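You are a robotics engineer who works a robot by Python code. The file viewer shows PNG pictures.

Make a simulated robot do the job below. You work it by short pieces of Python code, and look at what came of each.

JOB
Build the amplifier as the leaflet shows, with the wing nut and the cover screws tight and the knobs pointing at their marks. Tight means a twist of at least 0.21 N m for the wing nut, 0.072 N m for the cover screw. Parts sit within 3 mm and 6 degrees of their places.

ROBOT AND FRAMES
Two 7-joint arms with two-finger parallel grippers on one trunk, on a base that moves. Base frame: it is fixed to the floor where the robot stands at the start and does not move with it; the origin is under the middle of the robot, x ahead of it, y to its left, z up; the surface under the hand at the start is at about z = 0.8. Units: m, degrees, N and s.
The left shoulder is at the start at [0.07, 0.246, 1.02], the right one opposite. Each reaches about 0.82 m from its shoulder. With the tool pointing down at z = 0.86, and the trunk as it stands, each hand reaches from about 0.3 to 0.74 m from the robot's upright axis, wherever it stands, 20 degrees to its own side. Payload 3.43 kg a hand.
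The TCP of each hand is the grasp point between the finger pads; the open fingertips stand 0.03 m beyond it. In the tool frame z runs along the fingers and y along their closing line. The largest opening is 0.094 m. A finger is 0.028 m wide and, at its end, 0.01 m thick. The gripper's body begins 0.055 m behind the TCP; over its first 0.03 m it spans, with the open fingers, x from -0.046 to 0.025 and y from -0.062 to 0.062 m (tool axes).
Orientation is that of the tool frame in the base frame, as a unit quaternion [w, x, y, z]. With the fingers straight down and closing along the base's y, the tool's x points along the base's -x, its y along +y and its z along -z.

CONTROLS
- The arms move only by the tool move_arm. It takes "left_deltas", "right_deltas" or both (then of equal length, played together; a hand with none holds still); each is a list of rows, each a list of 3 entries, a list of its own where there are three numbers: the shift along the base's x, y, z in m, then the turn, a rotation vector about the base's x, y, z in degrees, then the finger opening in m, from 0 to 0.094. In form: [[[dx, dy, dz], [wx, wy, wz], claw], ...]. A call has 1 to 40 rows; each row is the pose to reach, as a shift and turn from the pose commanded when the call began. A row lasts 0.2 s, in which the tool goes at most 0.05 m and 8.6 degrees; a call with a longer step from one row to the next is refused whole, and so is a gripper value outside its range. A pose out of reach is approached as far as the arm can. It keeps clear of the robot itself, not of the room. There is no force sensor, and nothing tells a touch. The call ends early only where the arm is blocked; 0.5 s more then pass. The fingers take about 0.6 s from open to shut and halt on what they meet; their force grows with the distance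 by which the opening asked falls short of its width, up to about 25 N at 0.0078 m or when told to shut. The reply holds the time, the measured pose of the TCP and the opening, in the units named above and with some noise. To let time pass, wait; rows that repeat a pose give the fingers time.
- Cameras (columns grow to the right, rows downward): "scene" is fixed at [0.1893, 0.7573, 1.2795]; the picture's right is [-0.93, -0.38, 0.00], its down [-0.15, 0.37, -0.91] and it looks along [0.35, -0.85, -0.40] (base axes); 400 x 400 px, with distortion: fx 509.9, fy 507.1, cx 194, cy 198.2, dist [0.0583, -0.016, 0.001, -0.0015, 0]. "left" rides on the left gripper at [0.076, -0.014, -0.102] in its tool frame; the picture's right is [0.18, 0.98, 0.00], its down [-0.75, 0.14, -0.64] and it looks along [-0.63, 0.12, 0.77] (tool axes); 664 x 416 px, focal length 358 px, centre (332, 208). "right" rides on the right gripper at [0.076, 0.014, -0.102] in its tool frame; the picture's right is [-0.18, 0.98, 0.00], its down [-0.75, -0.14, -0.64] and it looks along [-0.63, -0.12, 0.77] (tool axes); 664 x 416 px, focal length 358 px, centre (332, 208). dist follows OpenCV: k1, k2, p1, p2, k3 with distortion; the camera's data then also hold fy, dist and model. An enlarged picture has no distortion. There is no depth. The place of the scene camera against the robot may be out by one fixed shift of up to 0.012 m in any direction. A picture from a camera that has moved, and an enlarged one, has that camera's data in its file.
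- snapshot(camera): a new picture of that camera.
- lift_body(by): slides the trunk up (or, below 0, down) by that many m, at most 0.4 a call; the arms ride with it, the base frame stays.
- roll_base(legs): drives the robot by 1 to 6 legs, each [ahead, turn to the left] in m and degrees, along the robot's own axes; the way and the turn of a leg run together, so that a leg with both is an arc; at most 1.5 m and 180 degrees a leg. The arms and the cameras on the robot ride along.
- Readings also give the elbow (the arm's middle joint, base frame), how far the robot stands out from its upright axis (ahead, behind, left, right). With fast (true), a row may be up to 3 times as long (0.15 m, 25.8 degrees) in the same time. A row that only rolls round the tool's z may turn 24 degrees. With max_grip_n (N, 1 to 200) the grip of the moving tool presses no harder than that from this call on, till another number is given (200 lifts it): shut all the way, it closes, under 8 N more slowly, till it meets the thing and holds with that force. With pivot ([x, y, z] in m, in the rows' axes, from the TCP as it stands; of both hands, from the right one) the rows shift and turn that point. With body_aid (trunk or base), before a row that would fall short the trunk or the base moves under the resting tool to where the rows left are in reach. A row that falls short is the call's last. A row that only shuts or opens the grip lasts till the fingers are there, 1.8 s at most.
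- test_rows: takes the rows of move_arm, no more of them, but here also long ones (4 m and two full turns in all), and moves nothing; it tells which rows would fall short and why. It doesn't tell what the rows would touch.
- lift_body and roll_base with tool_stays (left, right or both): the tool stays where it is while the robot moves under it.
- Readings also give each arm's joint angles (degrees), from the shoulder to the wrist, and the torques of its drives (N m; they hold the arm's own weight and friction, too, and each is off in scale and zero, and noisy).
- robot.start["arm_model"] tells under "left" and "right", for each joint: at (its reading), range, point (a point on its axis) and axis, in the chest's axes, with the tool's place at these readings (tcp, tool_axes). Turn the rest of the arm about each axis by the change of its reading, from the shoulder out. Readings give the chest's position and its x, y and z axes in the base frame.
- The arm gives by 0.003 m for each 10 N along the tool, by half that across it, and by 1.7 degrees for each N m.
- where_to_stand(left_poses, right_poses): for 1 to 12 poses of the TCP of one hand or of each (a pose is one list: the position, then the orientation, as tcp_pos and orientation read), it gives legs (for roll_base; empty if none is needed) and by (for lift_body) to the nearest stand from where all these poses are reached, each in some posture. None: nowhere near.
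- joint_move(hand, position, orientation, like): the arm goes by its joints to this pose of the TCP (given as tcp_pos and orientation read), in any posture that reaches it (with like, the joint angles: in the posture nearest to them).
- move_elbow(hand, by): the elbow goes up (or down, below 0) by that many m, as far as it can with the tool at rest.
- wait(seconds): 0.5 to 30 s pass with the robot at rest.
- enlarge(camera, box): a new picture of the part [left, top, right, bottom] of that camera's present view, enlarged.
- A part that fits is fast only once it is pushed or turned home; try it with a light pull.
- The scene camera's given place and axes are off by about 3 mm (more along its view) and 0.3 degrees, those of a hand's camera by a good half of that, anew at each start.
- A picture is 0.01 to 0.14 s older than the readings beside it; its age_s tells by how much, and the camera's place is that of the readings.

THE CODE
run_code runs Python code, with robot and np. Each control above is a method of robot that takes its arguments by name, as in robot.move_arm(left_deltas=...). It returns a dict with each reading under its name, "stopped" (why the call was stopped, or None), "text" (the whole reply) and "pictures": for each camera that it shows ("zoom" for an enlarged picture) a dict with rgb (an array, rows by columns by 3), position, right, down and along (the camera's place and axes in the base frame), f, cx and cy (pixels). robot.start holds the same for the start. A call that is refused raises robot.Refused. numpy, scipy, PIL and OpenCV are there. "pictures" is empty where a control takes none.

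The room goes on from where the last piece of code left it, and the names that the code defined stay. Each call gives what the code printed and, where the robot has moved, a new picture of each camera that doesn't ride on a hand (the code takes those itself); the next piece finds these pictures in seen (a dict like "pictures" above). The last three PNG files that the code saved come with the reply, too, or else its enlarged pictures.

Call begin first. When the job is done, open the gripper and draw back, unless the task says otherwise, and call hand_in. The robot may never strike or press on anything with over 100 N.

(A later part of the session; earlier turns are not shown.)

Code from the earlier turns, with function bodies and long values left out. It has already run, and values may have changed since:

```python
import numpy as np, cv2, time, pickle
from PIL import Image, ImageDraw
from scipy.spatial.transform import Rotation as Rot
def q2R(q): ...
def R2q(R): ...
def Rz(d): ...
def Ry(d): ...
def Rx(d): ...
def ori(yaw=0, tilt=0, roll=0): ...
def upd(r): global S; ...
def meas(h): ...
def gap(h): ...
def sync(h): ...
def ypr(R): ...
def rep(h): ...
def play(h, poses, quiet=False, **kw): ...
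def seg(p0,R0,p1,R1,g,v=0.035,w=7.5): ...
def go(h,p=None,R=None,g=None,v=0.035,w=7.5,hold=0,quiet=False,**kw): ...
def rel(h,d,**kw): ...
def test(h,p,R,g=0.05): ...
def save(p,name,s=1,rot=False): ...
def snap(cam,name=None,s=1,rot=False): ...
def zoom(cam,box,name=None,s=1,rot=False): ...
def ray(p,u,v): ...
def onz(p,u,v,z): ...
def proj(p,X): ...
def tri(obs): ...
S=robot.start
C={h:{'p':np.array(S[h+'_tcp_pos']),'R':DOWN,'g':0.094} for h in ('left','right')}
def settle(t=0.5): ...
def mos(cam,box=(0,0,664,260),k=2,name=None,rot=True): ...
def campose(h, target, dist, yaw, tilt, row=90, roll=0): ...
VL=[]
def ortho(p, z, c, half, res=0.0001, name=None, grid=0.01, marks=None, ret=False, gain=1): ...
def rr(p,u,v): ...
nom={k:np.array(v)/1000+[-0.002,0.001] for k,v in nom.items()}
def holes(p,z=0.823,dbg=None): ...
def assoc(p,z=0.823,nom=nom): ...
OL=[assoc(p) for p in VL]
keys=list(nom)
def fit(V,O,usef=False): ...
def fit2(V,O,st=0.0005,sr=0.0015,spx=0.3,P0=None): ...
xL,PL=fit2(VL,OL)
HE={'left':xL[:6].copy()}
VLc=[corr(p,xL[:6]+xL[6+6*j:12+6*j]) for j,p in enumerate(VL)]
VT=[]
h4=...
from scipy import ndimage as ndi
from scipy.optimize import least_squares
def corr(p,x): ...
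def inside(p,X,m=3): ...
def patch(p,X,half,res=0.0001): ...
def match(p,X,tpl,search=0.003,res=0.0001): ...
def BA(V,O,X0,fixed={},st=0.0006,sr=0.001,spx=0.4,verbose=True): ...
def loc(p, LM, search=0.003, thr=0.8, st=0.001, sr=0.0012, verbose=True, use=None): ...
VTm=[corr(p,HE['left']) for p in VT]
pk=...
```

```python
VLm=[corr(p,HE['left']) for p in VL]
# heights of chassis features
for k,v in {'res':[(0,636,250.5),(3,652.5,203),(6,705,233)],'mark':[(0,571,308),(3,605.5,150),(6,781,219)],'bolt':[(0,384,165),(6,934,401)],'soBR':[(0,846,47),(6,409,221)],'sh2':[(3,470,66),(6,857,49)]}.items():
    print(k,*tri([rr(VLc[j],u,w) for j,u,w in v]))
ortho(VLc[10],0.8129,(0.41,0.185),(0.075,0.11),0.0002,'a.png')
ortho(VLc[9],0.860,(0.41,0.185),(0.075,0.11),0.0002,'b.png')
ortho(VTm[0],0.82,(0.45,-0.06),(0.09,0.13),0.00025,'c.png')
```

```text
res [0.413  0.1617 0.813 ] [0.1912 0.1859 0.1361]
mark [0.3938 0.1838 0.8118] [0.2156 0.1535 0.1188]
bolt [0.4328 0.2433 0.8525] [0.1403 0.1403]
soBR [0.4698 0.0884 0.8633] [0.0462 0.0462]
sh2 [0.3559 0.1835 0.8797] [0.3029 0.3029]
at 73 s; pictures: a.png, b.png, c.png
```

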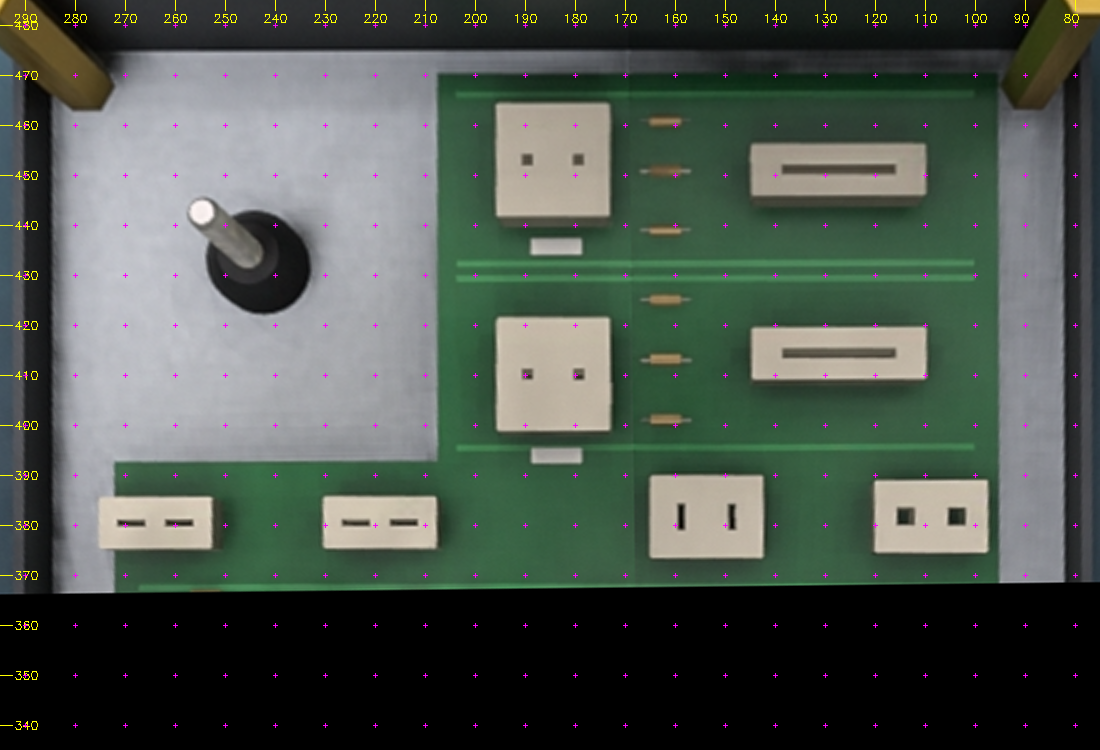

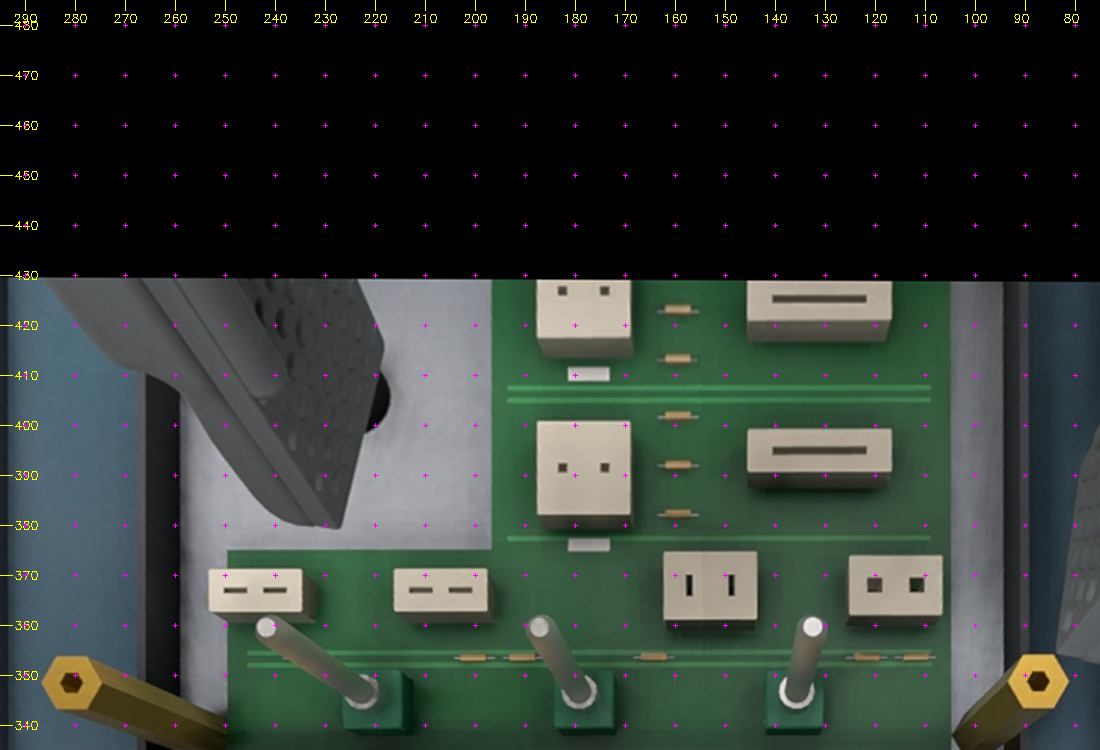

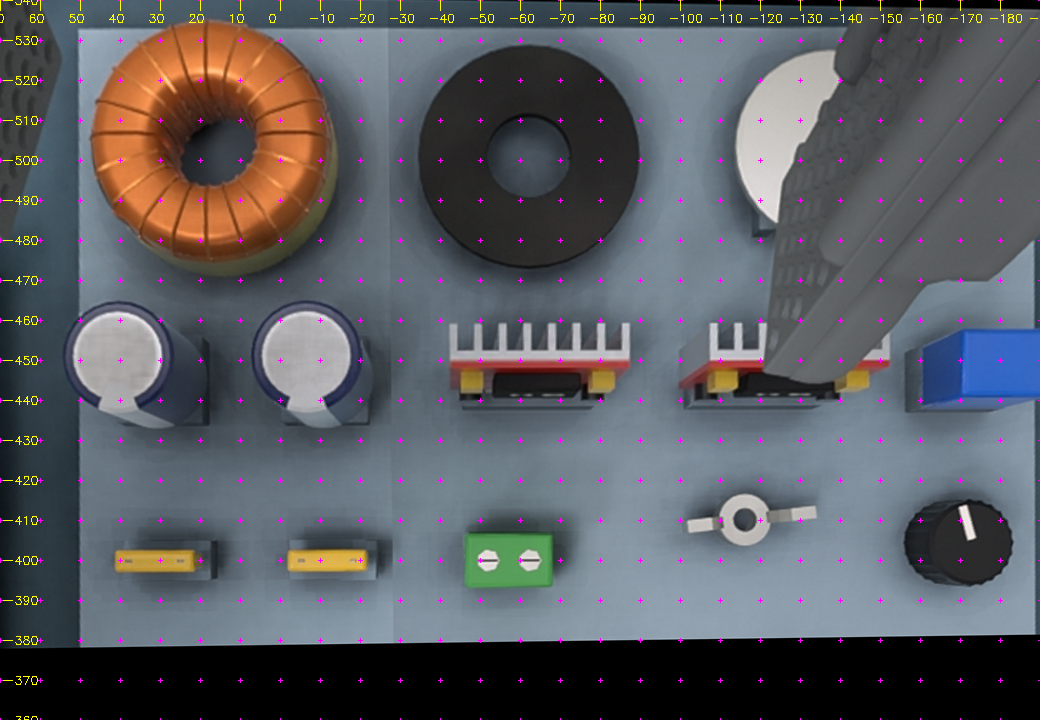

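```python
ALL=VLc+VTm   # indices 0..11 chassis, 12..16 tray
RAW=VLm+VTm
D={}
for k,X in PL.items():
    half=(0.003,0.014) if k[0]=='m' else (0.0025,0.0042) if k[0]=='f' else (0.0045,0.003) if k[0]=='r' else (0.0035,0.0035)
    D['h_'+k]=(X.copy(),half,9 if k[0]=='f' else 0)
for i,x in enumerate([0.461,0.451,0.439,0.425,0.413,0.401]): D['p_res%d'%i]=(np.array([x,0.162,0.813]),(0.003,0.006),0)
D['p_mk1']=(np.array([0.3938,0.1838,0.8118]),(0.003,0.007),0); D['p_mk2']=(np.array([0.4358,0.1838,0.8118]),(0.003,0.007),0)
for i,(x,y) in enumerate([(0.431,0.2037),(0.431,0.1),(0.3955,0.2037),(0.3955,0.1),(0.466,0.1)]): D['p_tr%d'%i]=(np.array([x,y,0.8118]),(0.004,0.0035),10 if y<0.15 else 0)
D['p_cor']=(np.array([0.3925,0.2075,0.8118]),(0.003,0.003),10)
for i,(u,v) in enumerate([(356,397),(481,398),(517,398),(613,399),(771,400),(807,400)]): D['p_fr%d'%i]=(onz(*rr(VLc[0],u,v),0.813),(0.003,0.005),0)
D['so_BR']=(np.array([0.47,0.0888,0.8633]),(0.0035,0.0035),0); D['so_BL']=(np.array([0.47,0.2788,0.8633]),(0.0035,0.0035),0)
D['so_FR']=(np.array([0.35,0.0888,0.8633]),(0.0035,0.0035),9); D['so_FL']=(np.array([0.35,0.2788,0.8633]),(0.0035,0.0035),9)
for i,(x,y) in enumerate([(0.3598,0.2418),(0.3598,0.187),(0.3598,0.1325)]):
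    D['sh%d'%i]=(onz(VLc[9],*proj(VLc[9],[x,y,0.86]),0.880),(0.0025,0.0025),9)
D['bolt']=(onz(*rr(VLc[0],384,165),0.8525),(0.003,0.003),0)
def T_(j,u,v,z,half): return (onz(*rr(ALL[j],u,v),z),(half,half) if np.isscalar(half) else half,j)
D['t_tA']=T_(12,730,351,0.833,0.004); D['t_tB']=T_(12,759,351,0.833,0.004); D['t_nut']=T_(12,907,321,0.815,0.005)
D['t_f1']=T_(12,502,348.5,0.829,(0.004,0.011)); D['t_f2']=T_(12,619,349,0.829,(0.004,0.011))
D['t_c1']=T_(12,493,201,0.853,0.011); D['t_c2']=T_(12,610,201,0.853,0.011); D['t_pad']=T_(12,747,83,0.8174,0.013)
D['t_disc']=T_(15,492,43,0.8184,0.005)
for i,u in enumerate([477,551,624,698]): D['t_s%d'%i]=T_(13,u,280,0.8202,0.004)
D['t_k0']=T_(13,807,255,0.8235,0.006); D['t_k1']=T_(13,921,259,0.8235,0.006); D['t_k2']=T_(12,1065,324,0.8235,0.006)
D['t_riv']=T_(13,441,331,0.806,0.004)
D['t_m1']=T_(12,759,197,0.845,(0.005,0.018))
# pixel in the reference view pins each landmark
REF={k:(j,proj(ALL[j],X),half) for k,(X,half,j) in D.items()}
X0={k:v[0] for k,v in D.items()}
cur=ALL
for it in range(3):
    LM={}
    for k,(j,uv,half) in REF.items():
        X=onz(cur[j],*uv,X0[k][2]); LM[k]=(X,patch(cur[j],X,half))
    OB=[]
    for p in cur:
        o={}
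        for k,(X,t) in LM.items():
            uv,sc=match(p,X,t,0.002 if it==0 else 0.001)
            if sc>0.85: o[k]=uv
        OB.append(o)
    cur,X1=BA(RAW,OB,{k:LM[k][0] for k in LM},fixed={'h_'+k:PL[k] for k in ['c1a','c2b','tb','f2a']},verbose=(it==2))
    X0.update(X1)
for k in LM: print(k,X0[k],sum(k in o for o in OB))
LM={k:(X0[k],patch(cur[REF[k][0]],onz(cur[REF[k][0]],*REF[k][1],X0[k][2]),REF[k][2])) for k in LM if k in X1}
```

```text
BA med px 0.0627400266200766 max 1.523920847436898
   0 40 [ 0.73 -0.03 -0.53] [-0.02  0.03  0.06]
   1 31 [0.69 0.17 0.33] [-0.05  0.06 -0.02]
   2 33 [-0.56 -0.34 -1.2 ] [ 0.02  0.02 -0.03]
   3 26 [ 0.31 -0.39 -0.16] [0.   0.05 0.02]
   4 29 [-0.19  0.26  0.13] [-0.   -0.01  0.02]
   5 29 [ 0.4  -0.46  1.05] [ 0.04 -0.    0.03]
   6 28 [-1.14 -0.38  0.43] [-0.05 -0.01 -0.  ]
   7 37 [ 0.39  1.55 -0.51] [-0.02  0.01 -0.05]
   8 46 [-0.23 -0.67  0.68] [-0.05 -0.02  0.01]
   9 33 [-0.3  -0.18  0.04] [-0.03 -0.04  0.02]
   10 37 [ 0.09  0.24 -0.15] [-0.01 -0.04  0.02]
   11 34 [-0.18 -0.09 -0.14] [0.04 0.   0.07]
   12 30 [ 0.08 -0.23  0.97] [-0.02 -0.09  0.02]
   13 41 [0.11 0.69 0.39] [ 0.01 -0.02 -0.05]
   14 27 [-0.3  -0.6  -0.02] [ 0.02  0.07 -0.05]
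   15 9 [ 0.28 -0.26  0.16] [-0.01  0.03 -0.  ]
   16 11 [0.14 1.16 0.67] [-0.03  0.05 -0.02]
h_c1a [0.4508 0.1888 0.8208] 13
h_c1b [0.4509 0.1788 0.8208] 13
h_c2a [0.4089 0.1888 0.8209] 15
h_c2b [0.4089 0.1788 0.8209] 15
h_m1 [0.4489 0.1279 0.8208] 14
h_m2 [0.413  0.1279 0.8208] 14
h_ra [0.381  0.1588 0.8209] 13
h_rb [0.3811 0.1489 0.8209] 14
h_ta [0.3811 0.1148 0.8208] 13
h_tb [0.3812 0.1049 0.8208] 13
h_f1a [0.3799 0.2663 0.821 ] 8
h_f1b [0.3798 0.2568 0.821 ] 7
h_f2a [0.3799 0.2223 0.8209] 11
h_f2b [0.38   0.213  0.8209] 11
p_res0 [0.4606 0.162  0.8139] 14
p_res1 [0.4507 0.162  0.8139] 14
p_res2 [0.4389 0.1619 0.8138] 15
p_res3 [0.4248 0.162  0.8139] 14
p_res4 [0.4129 0.162  0.8139] 15
p_res5 [0.4008 0.1619 0.8139] 14
p_mk1 [0.3937 0.1837 0.812 ] 13
p_mk2 [0.4358 0.1838 0.8119] 14
p_tr0 [0.431  0.2037 0.8119] 14
p_tr1 [0.431  0.1    0.8119] 15
p_tr2 [0.3955 0.2036 0.812 ] 13
p_tr3 [0.3954 0.1    0.8119] 13
p_tr4 [0.466 0.1   0.812] 9
p_cor [0.3926 0.2075 0.8117] 10
p_fr0 [0.366  0.2534 0.814 ] 4
p_fr1 [0.366  0.2114 0.8142] 4
p_fr2 [0.3661 0.1995 0.8139] 5
p_fr3 [0.3659 0.1676 0.8144] 4
p_fr4 [0.366  0.1159 0.8137] 5
p_fr5 [0.3661 0.1041 0.8133] 7
so_BR [0.4707 0.0884 0.8618] 7
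so_BL [0.4708 0.2798 0.8617] 4
so_FR [0.3503 0.0884 0.8618] 8
so_FL [0.3503 0.2796 0.862 ] 6
sh0 [0.3543 0.2337 0.8782] 5
sh1 [0.3543 0.1836 0.8784] 8
sh2 [0.3543 0.1339 0.8783] 10
bolt [0.4327 0.2433 0.8527] 5
t_tA [ 0.4003 -0.0519  0.8319] 8
t_tB [ 0.4004 -0.0618  0.8318] 8
t_nut [ 0.4105 -0.1179  0.8138] 5
t_f1 [0.4003 0.0291 0.8273] 10
t_f2 [ 0.4006 -0.0128  0.8272] 9
t_c1 [0.4476 0.0312 0.8507] 5
t_c2 [ 0.4475 -0.0106  0.8507] 7
t_pad [ 0.502  -0.0624  0.8174] 1
t_disc [ 0.5053 -0.1394  0.8163] 4
t_s0 [0.3513 0.0327 0.8202] 1
t_s1 [0.3515 0.0046 0.8202] 1
t_s2 [ 0.3516 -0.023   0.8202] 1
t_s3 [ 0.3518 -0.0507  0.8202] 1
t_k0 [ 0.3612 -0.0917  0.8226] 4
t_k1 [ 0.36   -0.1337  0.8225] 3
t_k2 [ 0.4096 -0.1703  0.8235] 1
t_riv [0.3356 0.0479 0.8061] 3
t_m1 [ 0.4489 -0.0629  0.8507] 6
at 73 s; pictures: none, as the robot has not moved
```

```python
pickle.dump((LM,HE,X0),open('model.pkl','wb'))
go('left',[0.42,0.05,1.03],ori(0,0)); go('left',[0.50,0.33,1.06],ori(0,0))
VR=[]
for y,t,d,TT in [(10,-10,0.30,[0.41,0.0,0.81]),(10,15,0.30,[0.41,0.03,0.81]),(95,0,0.30,[0.41,0.03,0.81]),(60,15,0.30,[0.41,0.10,0.81]),(170,-10,0.30,[0.40,0.0,0.81]),(-70,-10,0.30,[0.40,-0.03,0.81])]:
    p,R=campose('right',TT,d,y,t); print(y,t,p,test('right',p,R,0.094)[:200])
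```

```text
left t=75.7 p [0.4199 0.0513 1.0301] ytr [ 0.11 -0.   -0.23] gap 0.0938 err mm [-0.1  1.3  0.1] deg [-0.23  0.    0.11] stopped: None
left t=78.1 p [0.4986 0.3291 1.0608] ytr [-0.23 -0.11 -0.11] gap 0.0938 err mm [-1.4 -0.9  0.8] deg [-0.11  0.11 -0.23] stopped: None
10 -10 [0.4075 0.0059 0.9899] every row is in reach
10 15 [0.3328 0.0228 0.9724] every row is in reach
95 0 [ 0.4066 -0.003   0.9869] every row is in reach
60 15 [0.3659 0.0362 0.9724] every row is in reach
170 -10 [ 0.4003 -0.0064  0.9899] every row is in reach
-70 -10 [ 0.4054 -0.0265  0.9899] every row is in reach
at 78 s; pictures: scene
```

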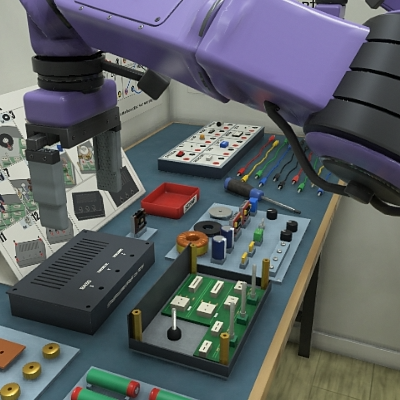

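```python
SC0=mos('scene',(100,190,300,390),4)
sync('right')
for y,t,d,TT in [(10,-10,0.30,[0.41,0.0,0.81]),(10,15,0.30,[0.41,0.03,0.81]),(60,15,0.30,[0.41,0.10,0.81]),(95,0,0.30,[0.41,0.03,0.81]),(170,-10,0.30,[0.40,0.0,0.81]),(-70,-10,0.30,[0.40,-0.03,0.81])]:
    p,R=campose('right',TT,d,y,t)
    if y==-70: go('right',p,ori(50,0),w=20 if False else 7.5,quiet=True)
    go('right',p,R); settle(1.0)
    VR.append(mos('right',(0,0,664,208),2))
go('right',[0.40,-0.10,1.0],ori(10,0))
ds=[]
for p in VR:
    q=loc(p,LM,search=0.006,st=0.003,sr=0.004)
    B=np.array([p['right'],p['down'],p['along']]).T; B2=np.array([q['right'],q['down'],q['along']]).T
    ds.append(np.r_[B.T@(q['position']-p['position']),Rot.from_matrix(B.T@B2).as_rotvec()])
ds=np.array(ds); print(ds*[1e3,1e3,1e3,57.3,57.3,57.3])
save(SC0,'a.png')
```

```text
right t=81.2 p [0.4083 0.0067 0.9898] ytr [10.14 -9.91 -0.04] gap 0.0941 err mm [ 0.8  0.8 -0.1] deg [-0.03 -0.09  0.14] stopped: None
right t=83.5 p [0.333  0.0224 0.9719] ytr [10.19 15.24  0.03] gap 0.0941 err mm [ 0.2 -0.4 -0.5] deg [ 0.07 -0.23  0.19] stopped: None
right t=86.5 p [0.3656 0.0369 0.9721] ytr [60.24 15.09 -0.11] gap 0.0941 err mm [-0.3  0.7 -0.3] deg [ 0.02 -0.14  0.21] stopped: None
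right t=89.1 p [ 0.4078 -0.0025  0.9862] ytr [95.11  0.16 -0.01] gap 0.0941 err mm [ 1.2  0.5 -0.7] deg [0.16 0.01 0.11] stopped: None
right t=92.8 p [ 0.4004 -0.0069  0.9884] ytr [169.98  -9.91   0.05] gap 0.0941 err mm [ 0.1 -0.5 -1.5] deg [-0.04  0.09 -0.03] stopped: None
right t=101.7 p [ 0.4059 -0.0265  0.9893] ytr [-69.97  -9.9   -0.06] gap 0.0941 err mm [ 0.5  0.  -0.6] deg [-0.12  0.03  0.04] stopped: None
right t=105.5 p [ 0.4008 -0.0999  0.9983] ytr [10.21  0.09 -0.24] gap 0.0941 err mm [ 0.8  0.1 -1.7] deg [-0.22 -0.13  0.21] stopped: None
loc n=36/36 med 0.12 px dpos mm [ 0.2   0.04 -1.35] deg [ 0.18  0.07 -0.15]
loc n=28/28 med 0.14 px dpos mm [-0.21  0.41 -0.35] deg [ 0.12  0.12 -0.13]
loc n=32/33 med 0.10 px dpos mm [ 0.12 -0.12 -1.24] deg [ 0.16  0.11 -0.1 ]
loc n=14/14 med 0.11 px dpos mm [-0.03 -0.41 -1.35] deg [ 0.08  0.16 -0.13]
loc n=28/28 med 0.12 px dpos mm [ 0.46 -1.59 -1.52] deg [ 0.25  0.11 -0.11]
loc n=8/8 med 0.11 px dpos mm [ 0.58 -0.57 -2.31] deg [ 0.03  0.09 -0.1 ]
[[ 0.087  -0.5124  1.2627  0.1846  0.0651 -0.1469]
 [ 0.3946 -0.4199  0.0398  0.1164  0.122  -0.1296]
 [-0.2238 -1.019   0.6971  0.1631  0.11   -0.098 ]
 [-0.0086 -1.1788  0.7749  0.0804  0.1607 -0.1305]
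 [ 1.3697 -1.5944  0.7796  0.2459  0.114  -0.1067]
 [ 0.5542 -0.5845  2.3121  0.0318  0.0855 -0.1032]]
at 105 s; pictures: scene, a.png
```

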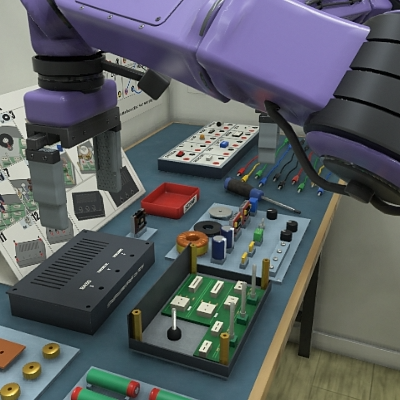

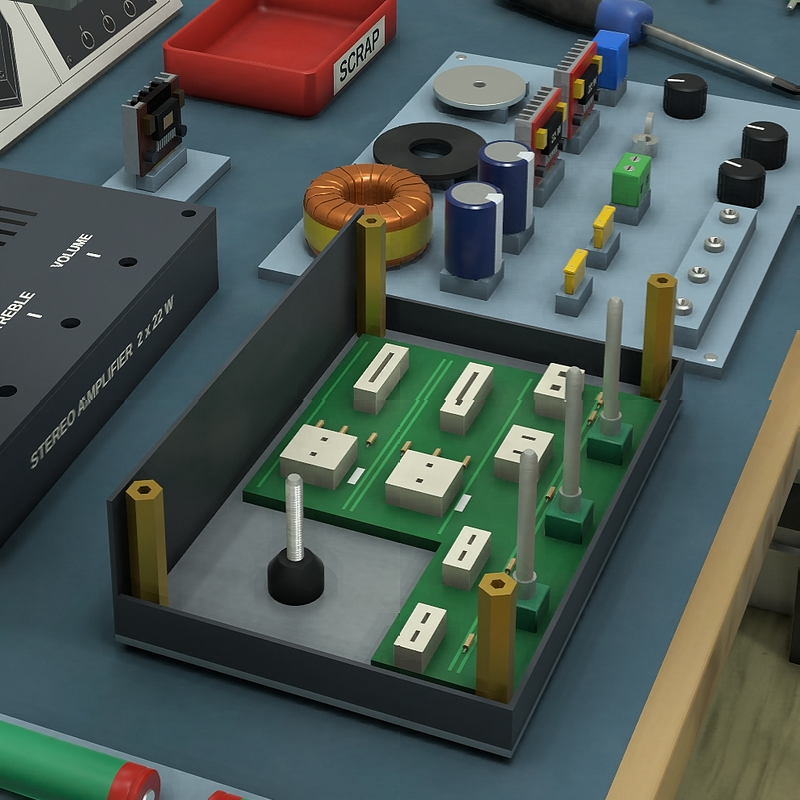

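```python
HE['right']=ds.mean(0)
boxes=[[150,260,230,340],[200,250,280,330],[180,300,260,380],[120,290,200,370],[220,200,300,280]]
ZS=[zoom('scene',b) for b in boxes]
# coarse: manual picks in the mosaic tile are approximate, so use the first tile geometry
man={'so_BL':(144,490),'so_FL':(497,584),'so_BR':(372,221),'so_FR':(661,281),'bolt':(293,478),'h_c1a':(314,452),'h_c2a':(420,479),'t_disc':(479,85)}
sc=snap('scene')
U=np.array([[100+u/4,190+v/4] for u,v in man.values()]); X=np.array([LM[k][0] for k in man])
s=least_squares(lambda x:np.r_[(proj(corr(sc,x),X)-U).ravel()/0.5,x[:3]/0.008,x[3:]/0.005],np.zeros(6),x_scale=1e-3); print(s.x,s.fun)
xs_=s.x
for it in range(2):
    OS=[]
    for z in ZS:
        q=corr(z,xs_); o={}
        for k,(X,t) in LM.items():
            if not (k[0]=='h' or k[:2]=='so' or k[:4] in('p_mk','p_tr') or k in('t_disc','t_riv','t_c1','t_c2','t_k0','t_k1')): continue
            uv,sc_=match(q,X,t,0.003 if it==0 else 0.0015)
            if sc_>0.75: o[k]=uv
        OS.append(o)
    def f(x): return np.r_[np.concatenate([(proj(corr(z,x),np.array([LM[k][0] for k in o]))-np.array(list(o.values()))).ravel()/0.5 for z,o in zip(ZS,OS) if o]),x[:3]/0.008,x[3:]/0.005]
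    s=least_squares(f,xs_,x_scale=1e-3,loss='soft_l1'); xs_=s.x
    print([len(o) for o in OS],xs_,np.median(np.abs(s.fun))*0.5)
HE['scene']=xs_
h5=r'''
def Z(cam,box,name=None,s=1): 
    p=corr(zoom(cam,box),HE[cam]); p['cam']=cam
    if name: save(p,name,s,cam!='scene')
    return p
def M(cam,box=(0,0,664,208),k=2,name=None):
    return corr(mos(cam,box,k,name),HE[cam])
def N(cam,name=None,s=1.5):
    p=corr(snap(cam),HE[cam]); p['cam']=cam
    if name: save(p,name,s,cam!='scene')
    return p
def ZX(cam,X,k=6,name=None,s=1.5):
    p=N(cam); u,v=proj(p,X); H,W=p['rgb'].shape[:2]; w,h=int(np.ceil(W/k)),int(np.ceil(H/k))
    u=int(np.clip(u-w/2,0,W-w)); v=int(np.clip(v-h/2,0,H-h))
    return Z(cam,[u,v,u+w,v+h],name,s)
def Bm(p): return np.array([p['right'],p['down'],p['along']]).T
def same(p,ref_raw,ref_fit):
    # carry the landmark correction of one picture over to another picture from the same place
    q=dict(p); D=Bm(ref_fit)@Bm(ref_raw).T
    q['position']=ref_fit['position']+D@(p['position']-ref_raw['position'])
    q['right'],q['down'],q['along']=(D@Bm(p)).T
    return q
def draw(p,name,pts=[],lines=[],s=1,rot=None,gain=1,col=(255,0,0)):
    im=cv2.resize(p['rgb'],None,fx=s,fy=s,interpolation=cv2.INTER_CUBIC)
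    if gain!=1: im=(255*(im/255.)**(1/gain)).astype(np.uint8)
    for X in pts:
        u,v=proj(p,X)*s-0.5; cv2.drawMarker(im,(int(round(u)),int(round(v))),col,cv2.MARKER_CROSS,9,1)
    for L in lines:
        uv=(proj(p,np.array(L))*s-0.5)*16; cv2.polylines(im,[uv.astype(np.int32)],False,col,1,cv2.LINE_AA,4)
    if rot is None: rot=p.get('cam')!='scene'
    if rot: im=im[::-1,::-1]
    if name: Image.fromarray(np.ascontiguousarray(im)).save(name)
    return im
def circ(c,r,R=None,n=48):
    a=np.linspace(0,2*np.pi,n+1); P=np.stack([r*np.cos(a),r*np.sin(a),0*a],1)
    return np.array(c)+(P if R is None else R.apply(P))
def plane(p,O,ex,ey,hx,hy,res=0.0001,name=None,grid=0.005,gain=1,lab=(0,0)):
    # view of the plane O + a*ex + b*ey; ex to the right, ey up; labels in mm
    a=-hx+(np.arange(int(round(2*hx/res)))+0.5)*res; b=hy-(np.arange(int(round(2*hy/res)))+0.5)*res
    Bq,A=np.meshgrid(b,a,indexing='ij'); P=np.array(O)+A[...,None]*np.array(ex)+Bq[...,None]*np.array(ey)
    uv=proj(p,P)-0.5; im=cv2.remap(p['rgb'],uv[...,0].astype(np.float32),uv[...,1].astype(np.float32),cv2.INTER_CUBIC)
    if gain!=1: im=(255*(im/255.)**(1/gain)).astype(np.uint8)
    if grid:
        for x in np.arange(-int(hx/grid),int(hx/grid)+1)*grid:
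            c=int(round((x+hx)/res-0.5)); cv2.putText(im,'%g'%round(x*1000+lab[0],1),(c-10,12),0,0.38,(255,255,0),1)
            for y in np.arange(-int(hy/grid),int(hy/grid)+1)*grid:
                cv2.drawMarker(im,(c,int(round((hy-y)/res-0.5))),(255,0,255),cv2.MARKER_CROSS,5,1)
        for y in np.arange(-int(hy/grid),int(hy/grid)+1)*grid:
            cv2.putText(im,'%g'%round(y*1000+lab[1],1),(2,int(round((hy-y)/res))+4),0,0.38,(255,255,0),1)
    if name: Image.fromarray(im).save(name)
    return im
'''
open('helpers.py','a').write(h5); exec(h5)
# tool pose in the (corrected) camera frame
TC={}
for h,VV in (('left',VL+VT),('right',VR)):
    a=[];b=[]
    for p in VV:
        q=corr(p,HE[h]); B=Bm(q); a.append(B.T@(p['tcp']-q['position'])); b.append(Rot.from_matrix(B.T)*q2R(p['q']))
    TC[h]=(np.mean(a,0),Rot.concatenate(b).mean()); print(h,TC[h][0],np.std(a,0))
def tool(p,h=None):
    h=h or p['cam']; B=Bm(p); return p['position']+B@TC[h][0], Rot.from_matrix(B)*TC[h][1]
go('left',[0.45,0.16,1.0],ori(90,0),g=0.04)
pp,R=campose('right',[0.45,0.16,1.0],0.27,80,50,row=100); print(pp,test('right',pp,R,0.094))
```

```text
[-0.0034  0.0081  0.0091 -0.0042 -0.0011 -0.0034] [-0.7756  0.1341 -1.2238 -0.7067 -0.7946  0.1029 -0.1998  0.0537  1.9803 -0.4476  0.401   0.7665  0.7624  0.5643 -0.162  -0.2751 -0.4234  1.017   1.1337
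 -0.8427 -0.2128 -0.6731]
[15, 10, 11, 5, 3] [-0.0003  0.0075  0.0058 -0.005  -0.0051 -0.0041] 0.09776330004382316
[15, 10, 11, 5, 3] [-0.0003  0.0075  0.0058 -0.005  -0.0051 -0.0041] 0.09487347864074991
left [-0.0017 -0.0056  0.1283] [0.0009 0.0008 0.001 ]
right [-0.0003 -0.0062  0.128 ] [0.0009 0.0004 0.001 ]
left t=108.4 p [0.4489 0.1604 0.9994] ytr [90.32  0.32  0.16] gap 0.0397 err mm [-1.1  0.4 -0.6] deg [0.32 0.16 0.32] stopped: None
[0.4221 0.0328 1.0727] every row is in reach
at 108 s; pictures: scene, 178_zoom.png, 179_zoom.png, 180_zoom.png
```

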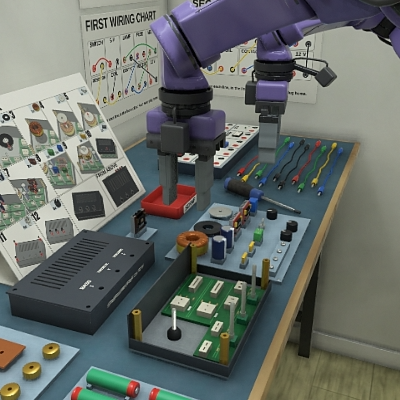

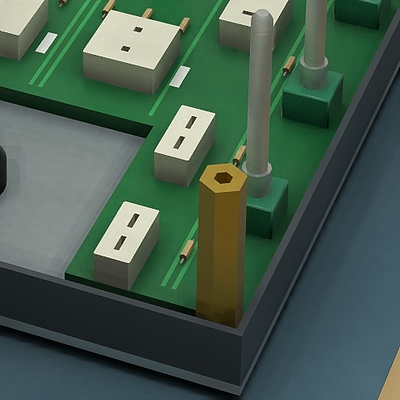

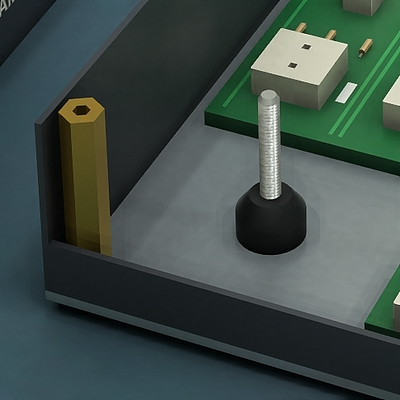

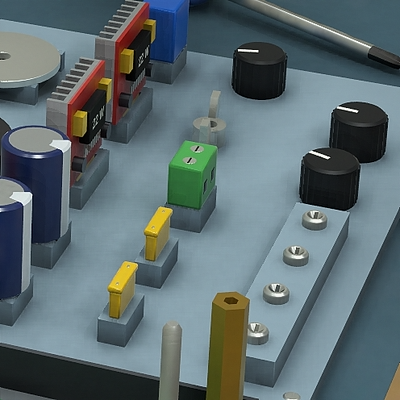

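```python
A1=[];A2=[];A3=[]
for p,q in zip(VL+VT,cur):
    r=corr(p,HE['left'])
    a=Bm(r).T@(p['tcp']-r['position']); b=Bm(q).T@(p['tcp']-q['position'])
    A1.append(a);A2.append(b); A3.append((Rot.from_matrix(Bm(r).T)*q2R(p['q'])*TC['left'][1].inv()).as_rotvec(degrees=True))
    print(np.round(a*1000,2),np.round(b*1000,2),np.round(A3[-1],2),np.round(Bm(r)@(a-TC['left'][0])*1000,2))
print(np.std(A1,0)*1000,np.std(A2,0)*1000)
```

```text
[ -0.69  -4.92 127.88] [ -1.5   -4.92 128.41] [-0.09 -0.03  0.1 ] [0.37 0.97 0.71]
[ -0.42  -4.84 127.75] [ -1.23  -5.13 127.41] [-0.14  0.02  0.01] [-0.01  1.3   0.86]
[ -2.77  -5.02 126.92] [ -2.26  -4.64 128.13] [ 0.05 -0.08 -0.01] [ 0.57 -1.01  1.41]
[ -0.11  -6.79 128.15] [ -0.53  -6.39 128.3 ] [-0.1  -0.05 -0.02] [-1.57 -1.07 -0.54]
[ -1.86  -5.79 127.02] [ -1.66  -6.06 126.89] [ 0.03 -0.05  0.14] [-0.78  0.48  0.91]
[ -1.11  -5.54 128.83] [ -1.5   -4.98 127.78] [ 0.08 -0.01  0.13] [ 0.58 -0.34 -0.41]
[ -4.05  -5.08 129.82] [ -2.88  -4.81 129.39] [-0.03 -0.06 -0.06] [-2.32  1.36 -1.  ]
[ -1.06  -4.53 126.62] [ -1.46  -6.12 127.13] [-0.05  0.05  0.  ] [0.01 0.56 1.98]
[ -2.45  -7.02 129.89] [ -2.17  -6.47 129.21] [-0.12  0.05  0.07] [-0.36 -0.72 -2.14]
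[ -2.08  -6.4  128.93] [ -1.69  -6.27 128.9 ] [ 0.05  0.01 -0.08] [-0.34 -0.38 -0.99]
[ -1.67  -5.12 128.08] [ -1.67  -5.38 128.23] [ 0.04  0.   -0.07] [0.28 0.   0.42]
[ -1.23  -5.64 127.91] [ -1.05  -5.47 128.06] [ 0.16  0.06 -0.02] [-0.25  0.44  0.3 ]
[ -1.63  -5.99 128.92] [ -1.53  -5.79 127.95] [-0.04 -0.25 -0.04] [-0.09  0.08 -0.74]
[ -1.36  -5.54 128.31] [ -1.41  -6.2  127.92] [ 0.09  0.02 -0.15] [0.05 0.32 0.02]
[ -1.86  -6.43 127.08] [ -1.72  -5.78 127.1 ] [ 0.04  0.11 -0.11] [-1.46 -0.19 -0.1 ]
[ -1.67  -6.3  128.95] [ -2.03  -6.06 128.78] [-0.06  0.03  0.09] [ 0.    0.12 -0.97]
[ -2.51  -4.04 129.77] [ -2.76  -5.27 129.1 ] [0.08 0.16 0.02] [ 1.17  1.98 -0.14]
[0.9188 0.8003 0.9998] [0.5643 0.5809 0.7318]
at 108 s; pictures: none, as the robot has not moved
```

```python
cmds=[campose('left',[0.42,0.15,0.81],d,y,t) for y,t,d in [(-10,-10,0.28),(-10,15,0.30),(35,-5,0.28),(80,-5,0.28),(-55,-5,0.28),(-100,-5,0.28),(-160,-5,0.28)]]
cmds+=[(np.array(p),ori(-10,-8)) for p in [[0.40,0.21,0.97],[0.40,0.09,0.97],[0.36,0.15,0.96],[0.42,0.16,1.05],[0.39,0.16,0.93]]]
cmds+=[campose('left',TT,d,y,t) for y,t,d,TT in [(-10,-15,0.30,[0.44,-0.03,0.81]),(-10,-10,0.30,[0.37,-0.04,0.81]),(-10,20,0.32,[0.42,-0.04,0.81]),(-100,0,0.30,[0.42,-0.05,0.81]),(70,0,0.30,[0.42,-0.01,0.81])]]
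TC['left']=(np.mean(A2,0),TC['left'][1])
for p,q,(cp,cR) in zip(VL+VT,cur,cmds):
    tp,tR=tool(q,'left'); print(np.round((tp-cp)*1000,2),np.round((p['tcp']-cp)*1000,2),np.round((tR*cR.inv()).as_rotvec(degrees=True),2))
go('right',pp,R); settle()
F1=M('right',(166,0,498,208),2,'a.png')
```

```text
[-0.85 -0.13 -1.26] [-0.11  0.08 -1.12] [-0.06 -0.13 -0.07]
[-0.47  0.24  0.04] [-0.79  0.75  0.86] [ 0.15 -0.03 -0.  ]
[-0.57  0.25  0.39] [0.38 0.41 0.97] [ 0.22  0.01 -0.09]
[0.04 0.01 0.6 ] [-1.15 -0.54  0.07] [ 0.12  0.37 -0.14]
[-0.04  0.74  0.08] [-0.79  1.52  0.87] [-0.3   0.04  0.31]
[0.25 1.05 0.29] [0.45 0.74 0.97] [-0.23  0.11 -0.07]
[0.17 0.06 0.42] [-1.61  0.35 -0.13] [0.07 0.12 0.04]
[-0.54 -1.12  0.18] [-1.5 -0.9  0.8] [-0.06  0.09  0.13]
[0.45 0.13 0.65] [ 0.3 -0.3 -0.7] [-0.09  0.12  0.12]
[-0.35  0.15  0.36] [-0.5  0.2 -0.6] [-0.08  0.1   0.12]
[-0.05  0.76 -0.78] [ 0.2  0.8 -0.7] [-0.08  0.13  0.13]
[-0.38  0.45 -0.09] [-0.3  1.1  0.1] [-0.09  0.06  0.12]
[ 0.96  0.18 -0.25] [ 0.72  0.35 -0.13] [ 0.14 -0.1   0.18]
[0.58 0.04 0.48] [-0.03  0.33  0.41] [ 0.21 -0.07  0.2 ]
[ 0.04  0.18 -0.09] [-0.94  0.19  0.32] [0.13 0.08 0.16]
[0.63 1.37 0.34] [ 0.31  1.29 -0.41] [-0.27  0.09  0.17]
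[ 0.49 -0.4  -0.12] [ 1.67  0.29 -0.61] [0.31 0.17 0.01]
right t=111.4 p [0.422 0.032 1.074] ytr [80.18 50.05 -0.25] gap 0.0941 err mm [-0.1 -0.8  1.3] deg [ 0.02 -0.17 -0.01] stopped: None
at 112 s; pictures: scene, a.png
```

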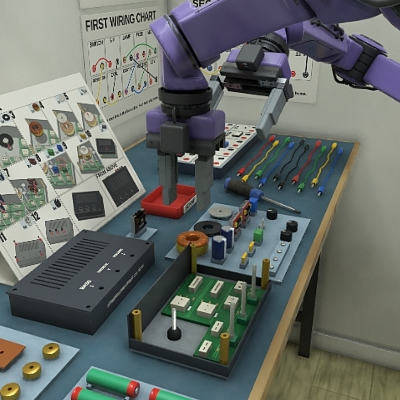

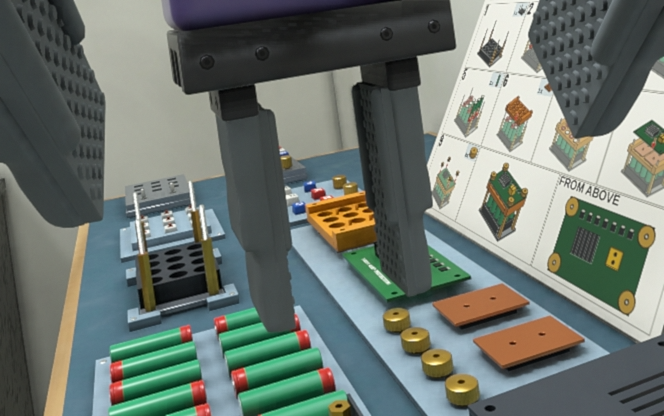

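```python
plane(F1,(0.45,0.146,1.0),(1,0,0),(0,0,1),0.06,0.05,0.000125,'a.png',gain=1.6)
go('left',R=ori(0,0),g=0.0,hold=2); settle()
F2=M('right',(166,0,498,208),2)
plane(F2,(0.45,0.156,1.0),(1,0,0),(0,0,1),0.06,0.05,0.000125,'b.png',gain=1.6)
G0=M('left',(166,52,498,260),2)
tp,tR=tool(G0)
print(tp,tR.as_matrix())
draw(G0,'c.png',pts=[tp+tR.apply([x,0,zz]) for x in (-0.014,0,0.014) for zz in (0,0.01,0.02,0.03)],s=1.5,gain=1.6)
```

```text
left t=114.9 p [0.4495 0.161  1.0004] ytr [ 0. -0.  0.] gap 0.0 err mm [-0.5  1.   0.4] deg [0. 0. 0.] stopped: None
[0.4508 0.1595 1.0002] [[-1.     -0.0027  0.0019]
 [-0.0027  1.     -0.0012]
 [-0.0019 -0.0012 -1.    ]]
at 115 s; pictures: scene, a.png, b.png, c.png
```

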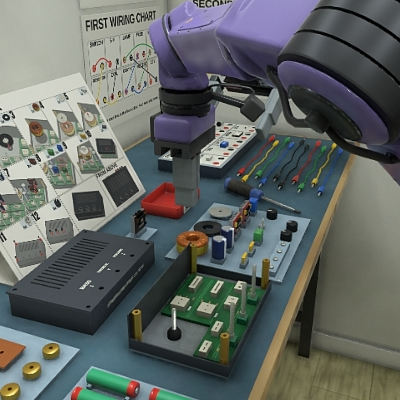

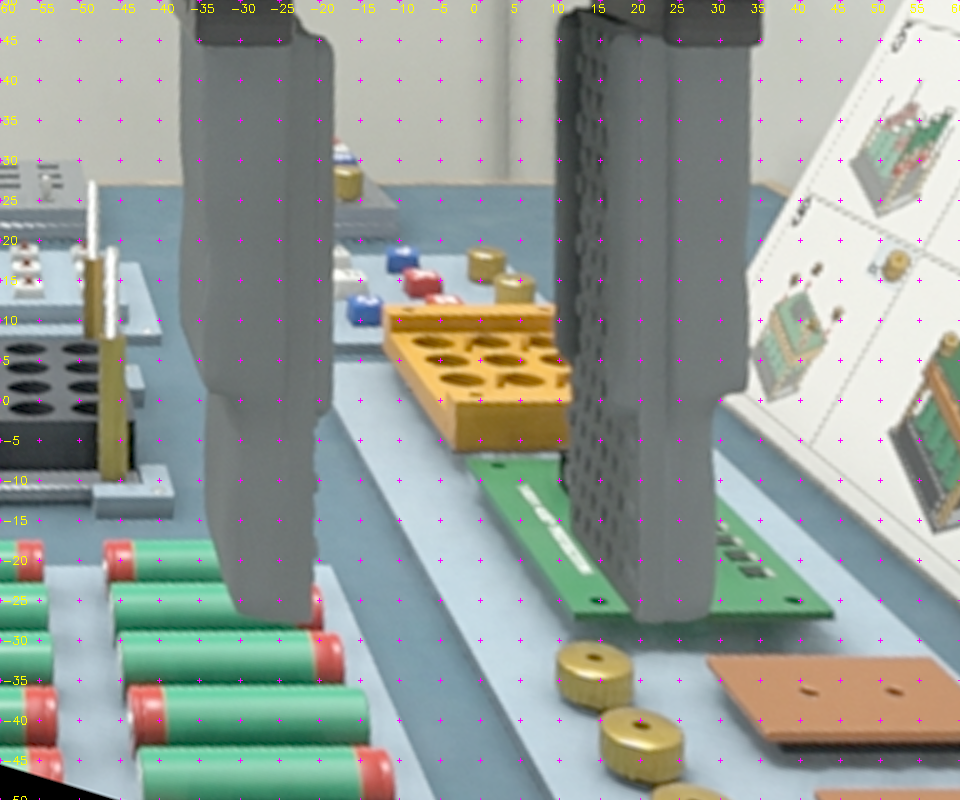

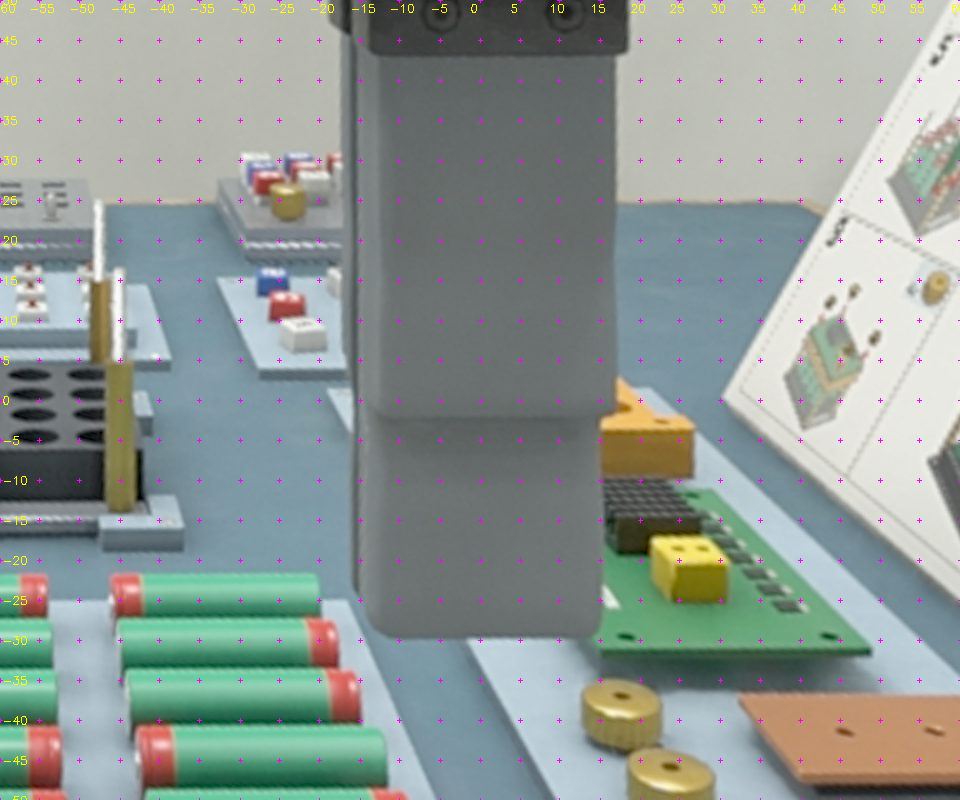

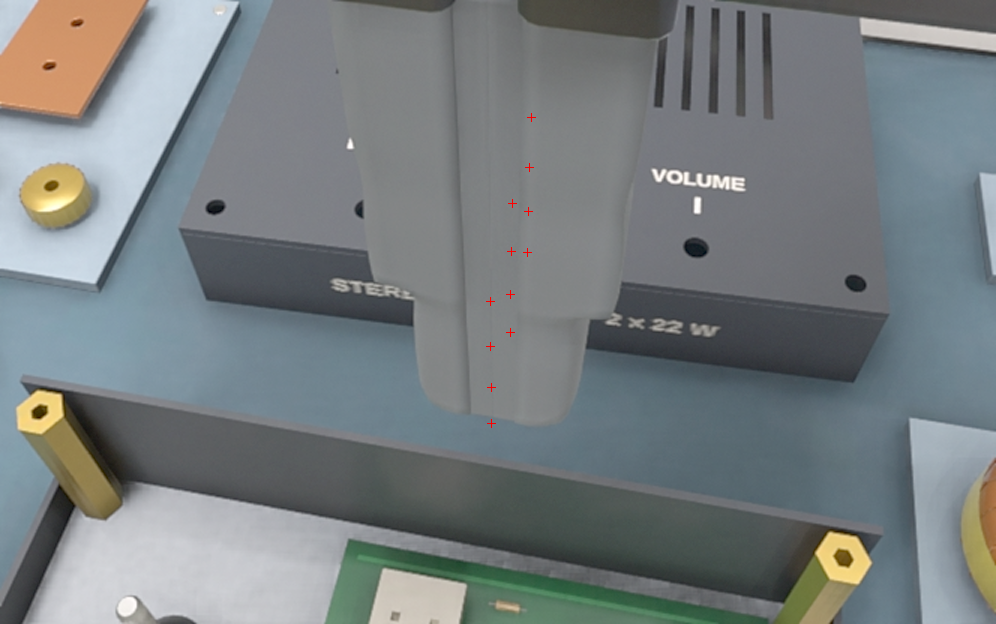

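```python
h6=r'''
def where(h,box=(0,0,664,208),use=None,name=None,verbose=True,k=2):
    p=M(h,box,k); q=loc(p,LM,use=use,verbose=verbose)
    tp,tR=tool(q,h)
    if verbose: print(' true tcp',tp,'-cmd mm',np.round((tp-C[h]['p'])*1000,2),'ytr',np.round(ypr(tR),2))
    q['raw']=p
    if name: save(q,name,1,True)
    return q,tp,tR
def fitcircle(p,c,r,z,sign=0,band=0.002,arcs=None,res=0.00005,ch=None):
    c=np.array(c[:2],float)
    for it in range(3):
        a=np.radians(np.arange(0,360,3.) if arcs is None else np.concatenate([np.arange(u,v,2.) for u,v in arcs]))
        rs=r+np.arange(-band,band,res)
        P=np.stack([c[0]+np.outer(np.cos(a),rs),c[1]+np.outer(np.sin(a),rs),np.full((len(a),len(rs)),z)],-1)
        uv=proj(p,P)-0.5; im=cv2.remap(p['rgb'].astype(np.float32),uv[...,0].astype(np.float32),uv[...,1].astype(np.float32),cv2.INTER_CUBIC)
        g=im.mean(-1) if ch is None else im@np.array(ch,np.float32)
        d=ndi.gaussian_filter1d(g,3,axis=1,order=1); d=np.abs(d) if sign==0 else d*sign
        i=d[:,3:-3].argmax(1)+3; w=d[np.arange(len(a)),i]; ok=w>0.3*np.median(w)
        E=P[np.arange(len(a)),i,:2][ok]
        s=least_squares(lambda x:(np.linalg.norm(E-x[:2],axis=1)-x[2])/0.0001,[c[0],c[1],r],loss='cauchy',x_scale=1e-3)
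        c=s.x[:2]; r=s.x[2]; band=max(band*0.6,0.0006)
    return np.r_[c,z],r,float(np.median(np.abs(s.fun)))*0.1
'''
open('helpers.py','a').write(h6); exec(h6)
for j in (12,15,16):
    print(j,fitcircle(cur[j],(0.502,-0.0624),0.028,0.8163,1),fitcircle(cur[j],(0.502,-0.0624),0.0105,0.8163,-1))
go('right',[0.40,-0.15,1.08],ori(40,20)); go('right',[0.38,-0.36,1.08],ori(0,0))
go('left',[0.502,-0.0624,0.95],ori(0,0),g=0.064); settle()
q,tp,tR=where('left',name='a.png')
z=ZX('scene',[0.502,-0.09,0.812],6,'b.png',2)
```

```text
12 (array([ 0.502 , -0.0627,  0.8163]), np.float64(0.028114037788872524), 0.11229063030134163) (array([ 0.5019, -0.0626,  0.8163]), np.float64(0.010167007175562277), 0.07428291374000917)
15 (array([ 0.502 , -0.0624,  0.8163]), np.float64(0.028295345884286772), 0.1299368443187388) (array([ 0.5019, -0.0622,  0.8163]), np.float64(0.009896373668612202), 0.12637639895767513)
16 (array([ 0.5023, -0.0628,  0.8163]), np.float64(0.028032662808477295), 0.06987164126505754) (array([ 0.5021, -0.063 ,  0.8163]), np.float64(0.010131034523392196), 0.07474195696208479)
right t=117.4 p [ 0.3991 -0.149   1.0797] ytr [40.16 20.07 -0.1 ] gap 0.0941 err mm [-0.9  1.  -0.3] deg [-0.03 -0.12  0.13] stopped: None
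right t=119.4 p [ 0.3814 -0.3598  1.0793] ytr [0.34 0.11 0.11] gap 0.0941 err mm [ 1.4  0.2 -0.7] deg [ 0.11 -0.11  0.34] stopped: None
left t=121.4 p [ 0.502  -0.0613  0.9489] ytr [ 0.   -0.11  0.11] gap 0.0643 err mm [ 0.   1.1 -1.1] deg [0.11 0.11 0.  ] stopped: None
loc n=2/2 med 0.05 px dpos mm [ 0.6  -0.01  0.73] deg [-0.   -0.01  0.04]
 true tcp [ 0.5016 -0.0618  0.9496] -cmd mm [-0.36  0.58 -0.37] ytr [ 0.19 -0.01  0.1 ]
at 122 s; pictures: scene, a.png, b.png
```

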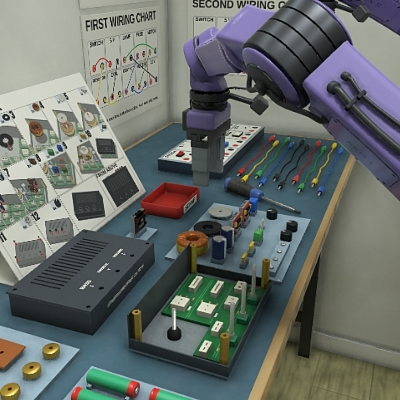

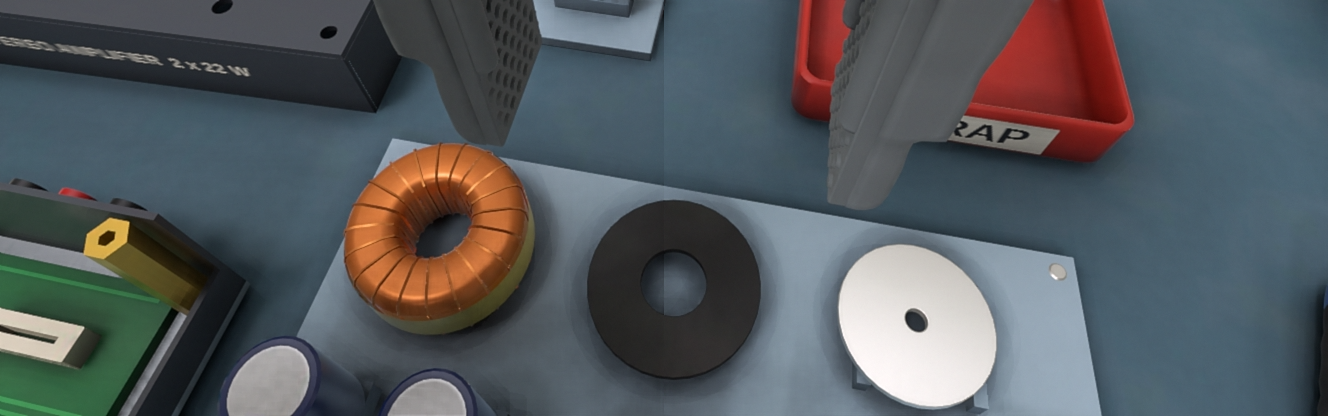

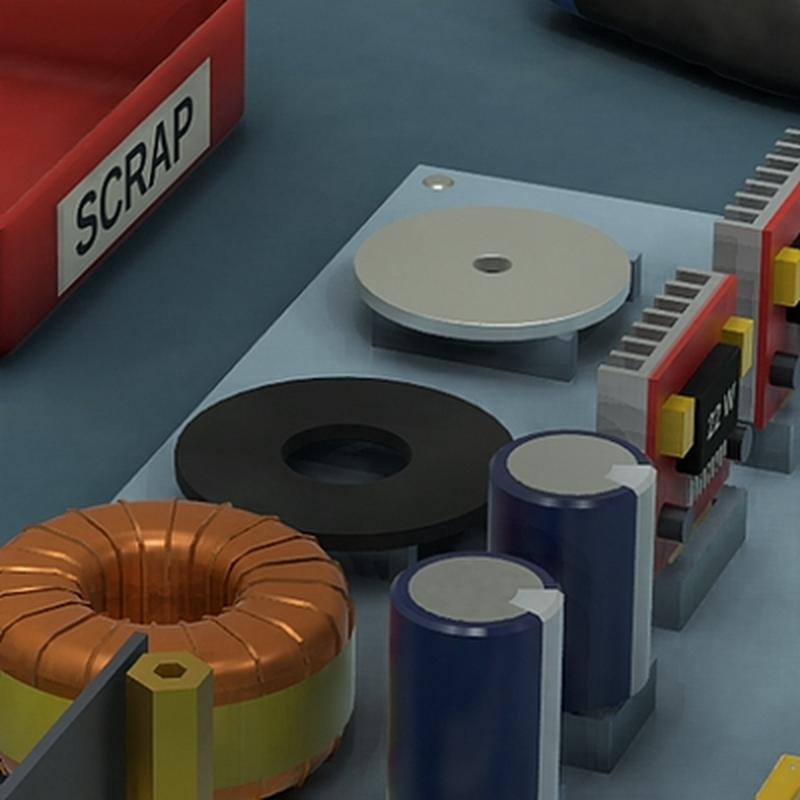

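```python
go('left',[0.502,-0.0630,0.875],g=0.062,v=0.02); settle()
q,tp,tR=where('left',box=(0,0,664,208),name='a.png')
print(fitcircle(q,(0.502,-0.0624),0.0102,0.8163,-1))
print(fitcircle(q,(0.501,0.012),0.028,0.82,0,band=0.003,arcs=[(200,300)]))
```

```text
left t=123.3 p [ 0.5013 -0.0639  0.8752] ytr [ 0. -0.  0.] gap 0.0626 err mm [-0.7 -0.9  0.2] deg [0. 0. 0.] stopped: None
loc: too few landmarks ['t_disc']
 true tcp [ 0.5031 -0.0635  0.8744] -cmd mm [ 1.07 -0.53 -0.61] ytr [0.23 0.08 0.06]
(array([ 0.5023, -0.0643,  0.8163]), np.float64(0.00965039533479069), 0.10889766752549944)
(array([0.4978, 0.0082, 0.82  ]), np.float64(0.026300329948653056), 0.024005593123804098)
at 124 s; pictures: scene, a.png
```

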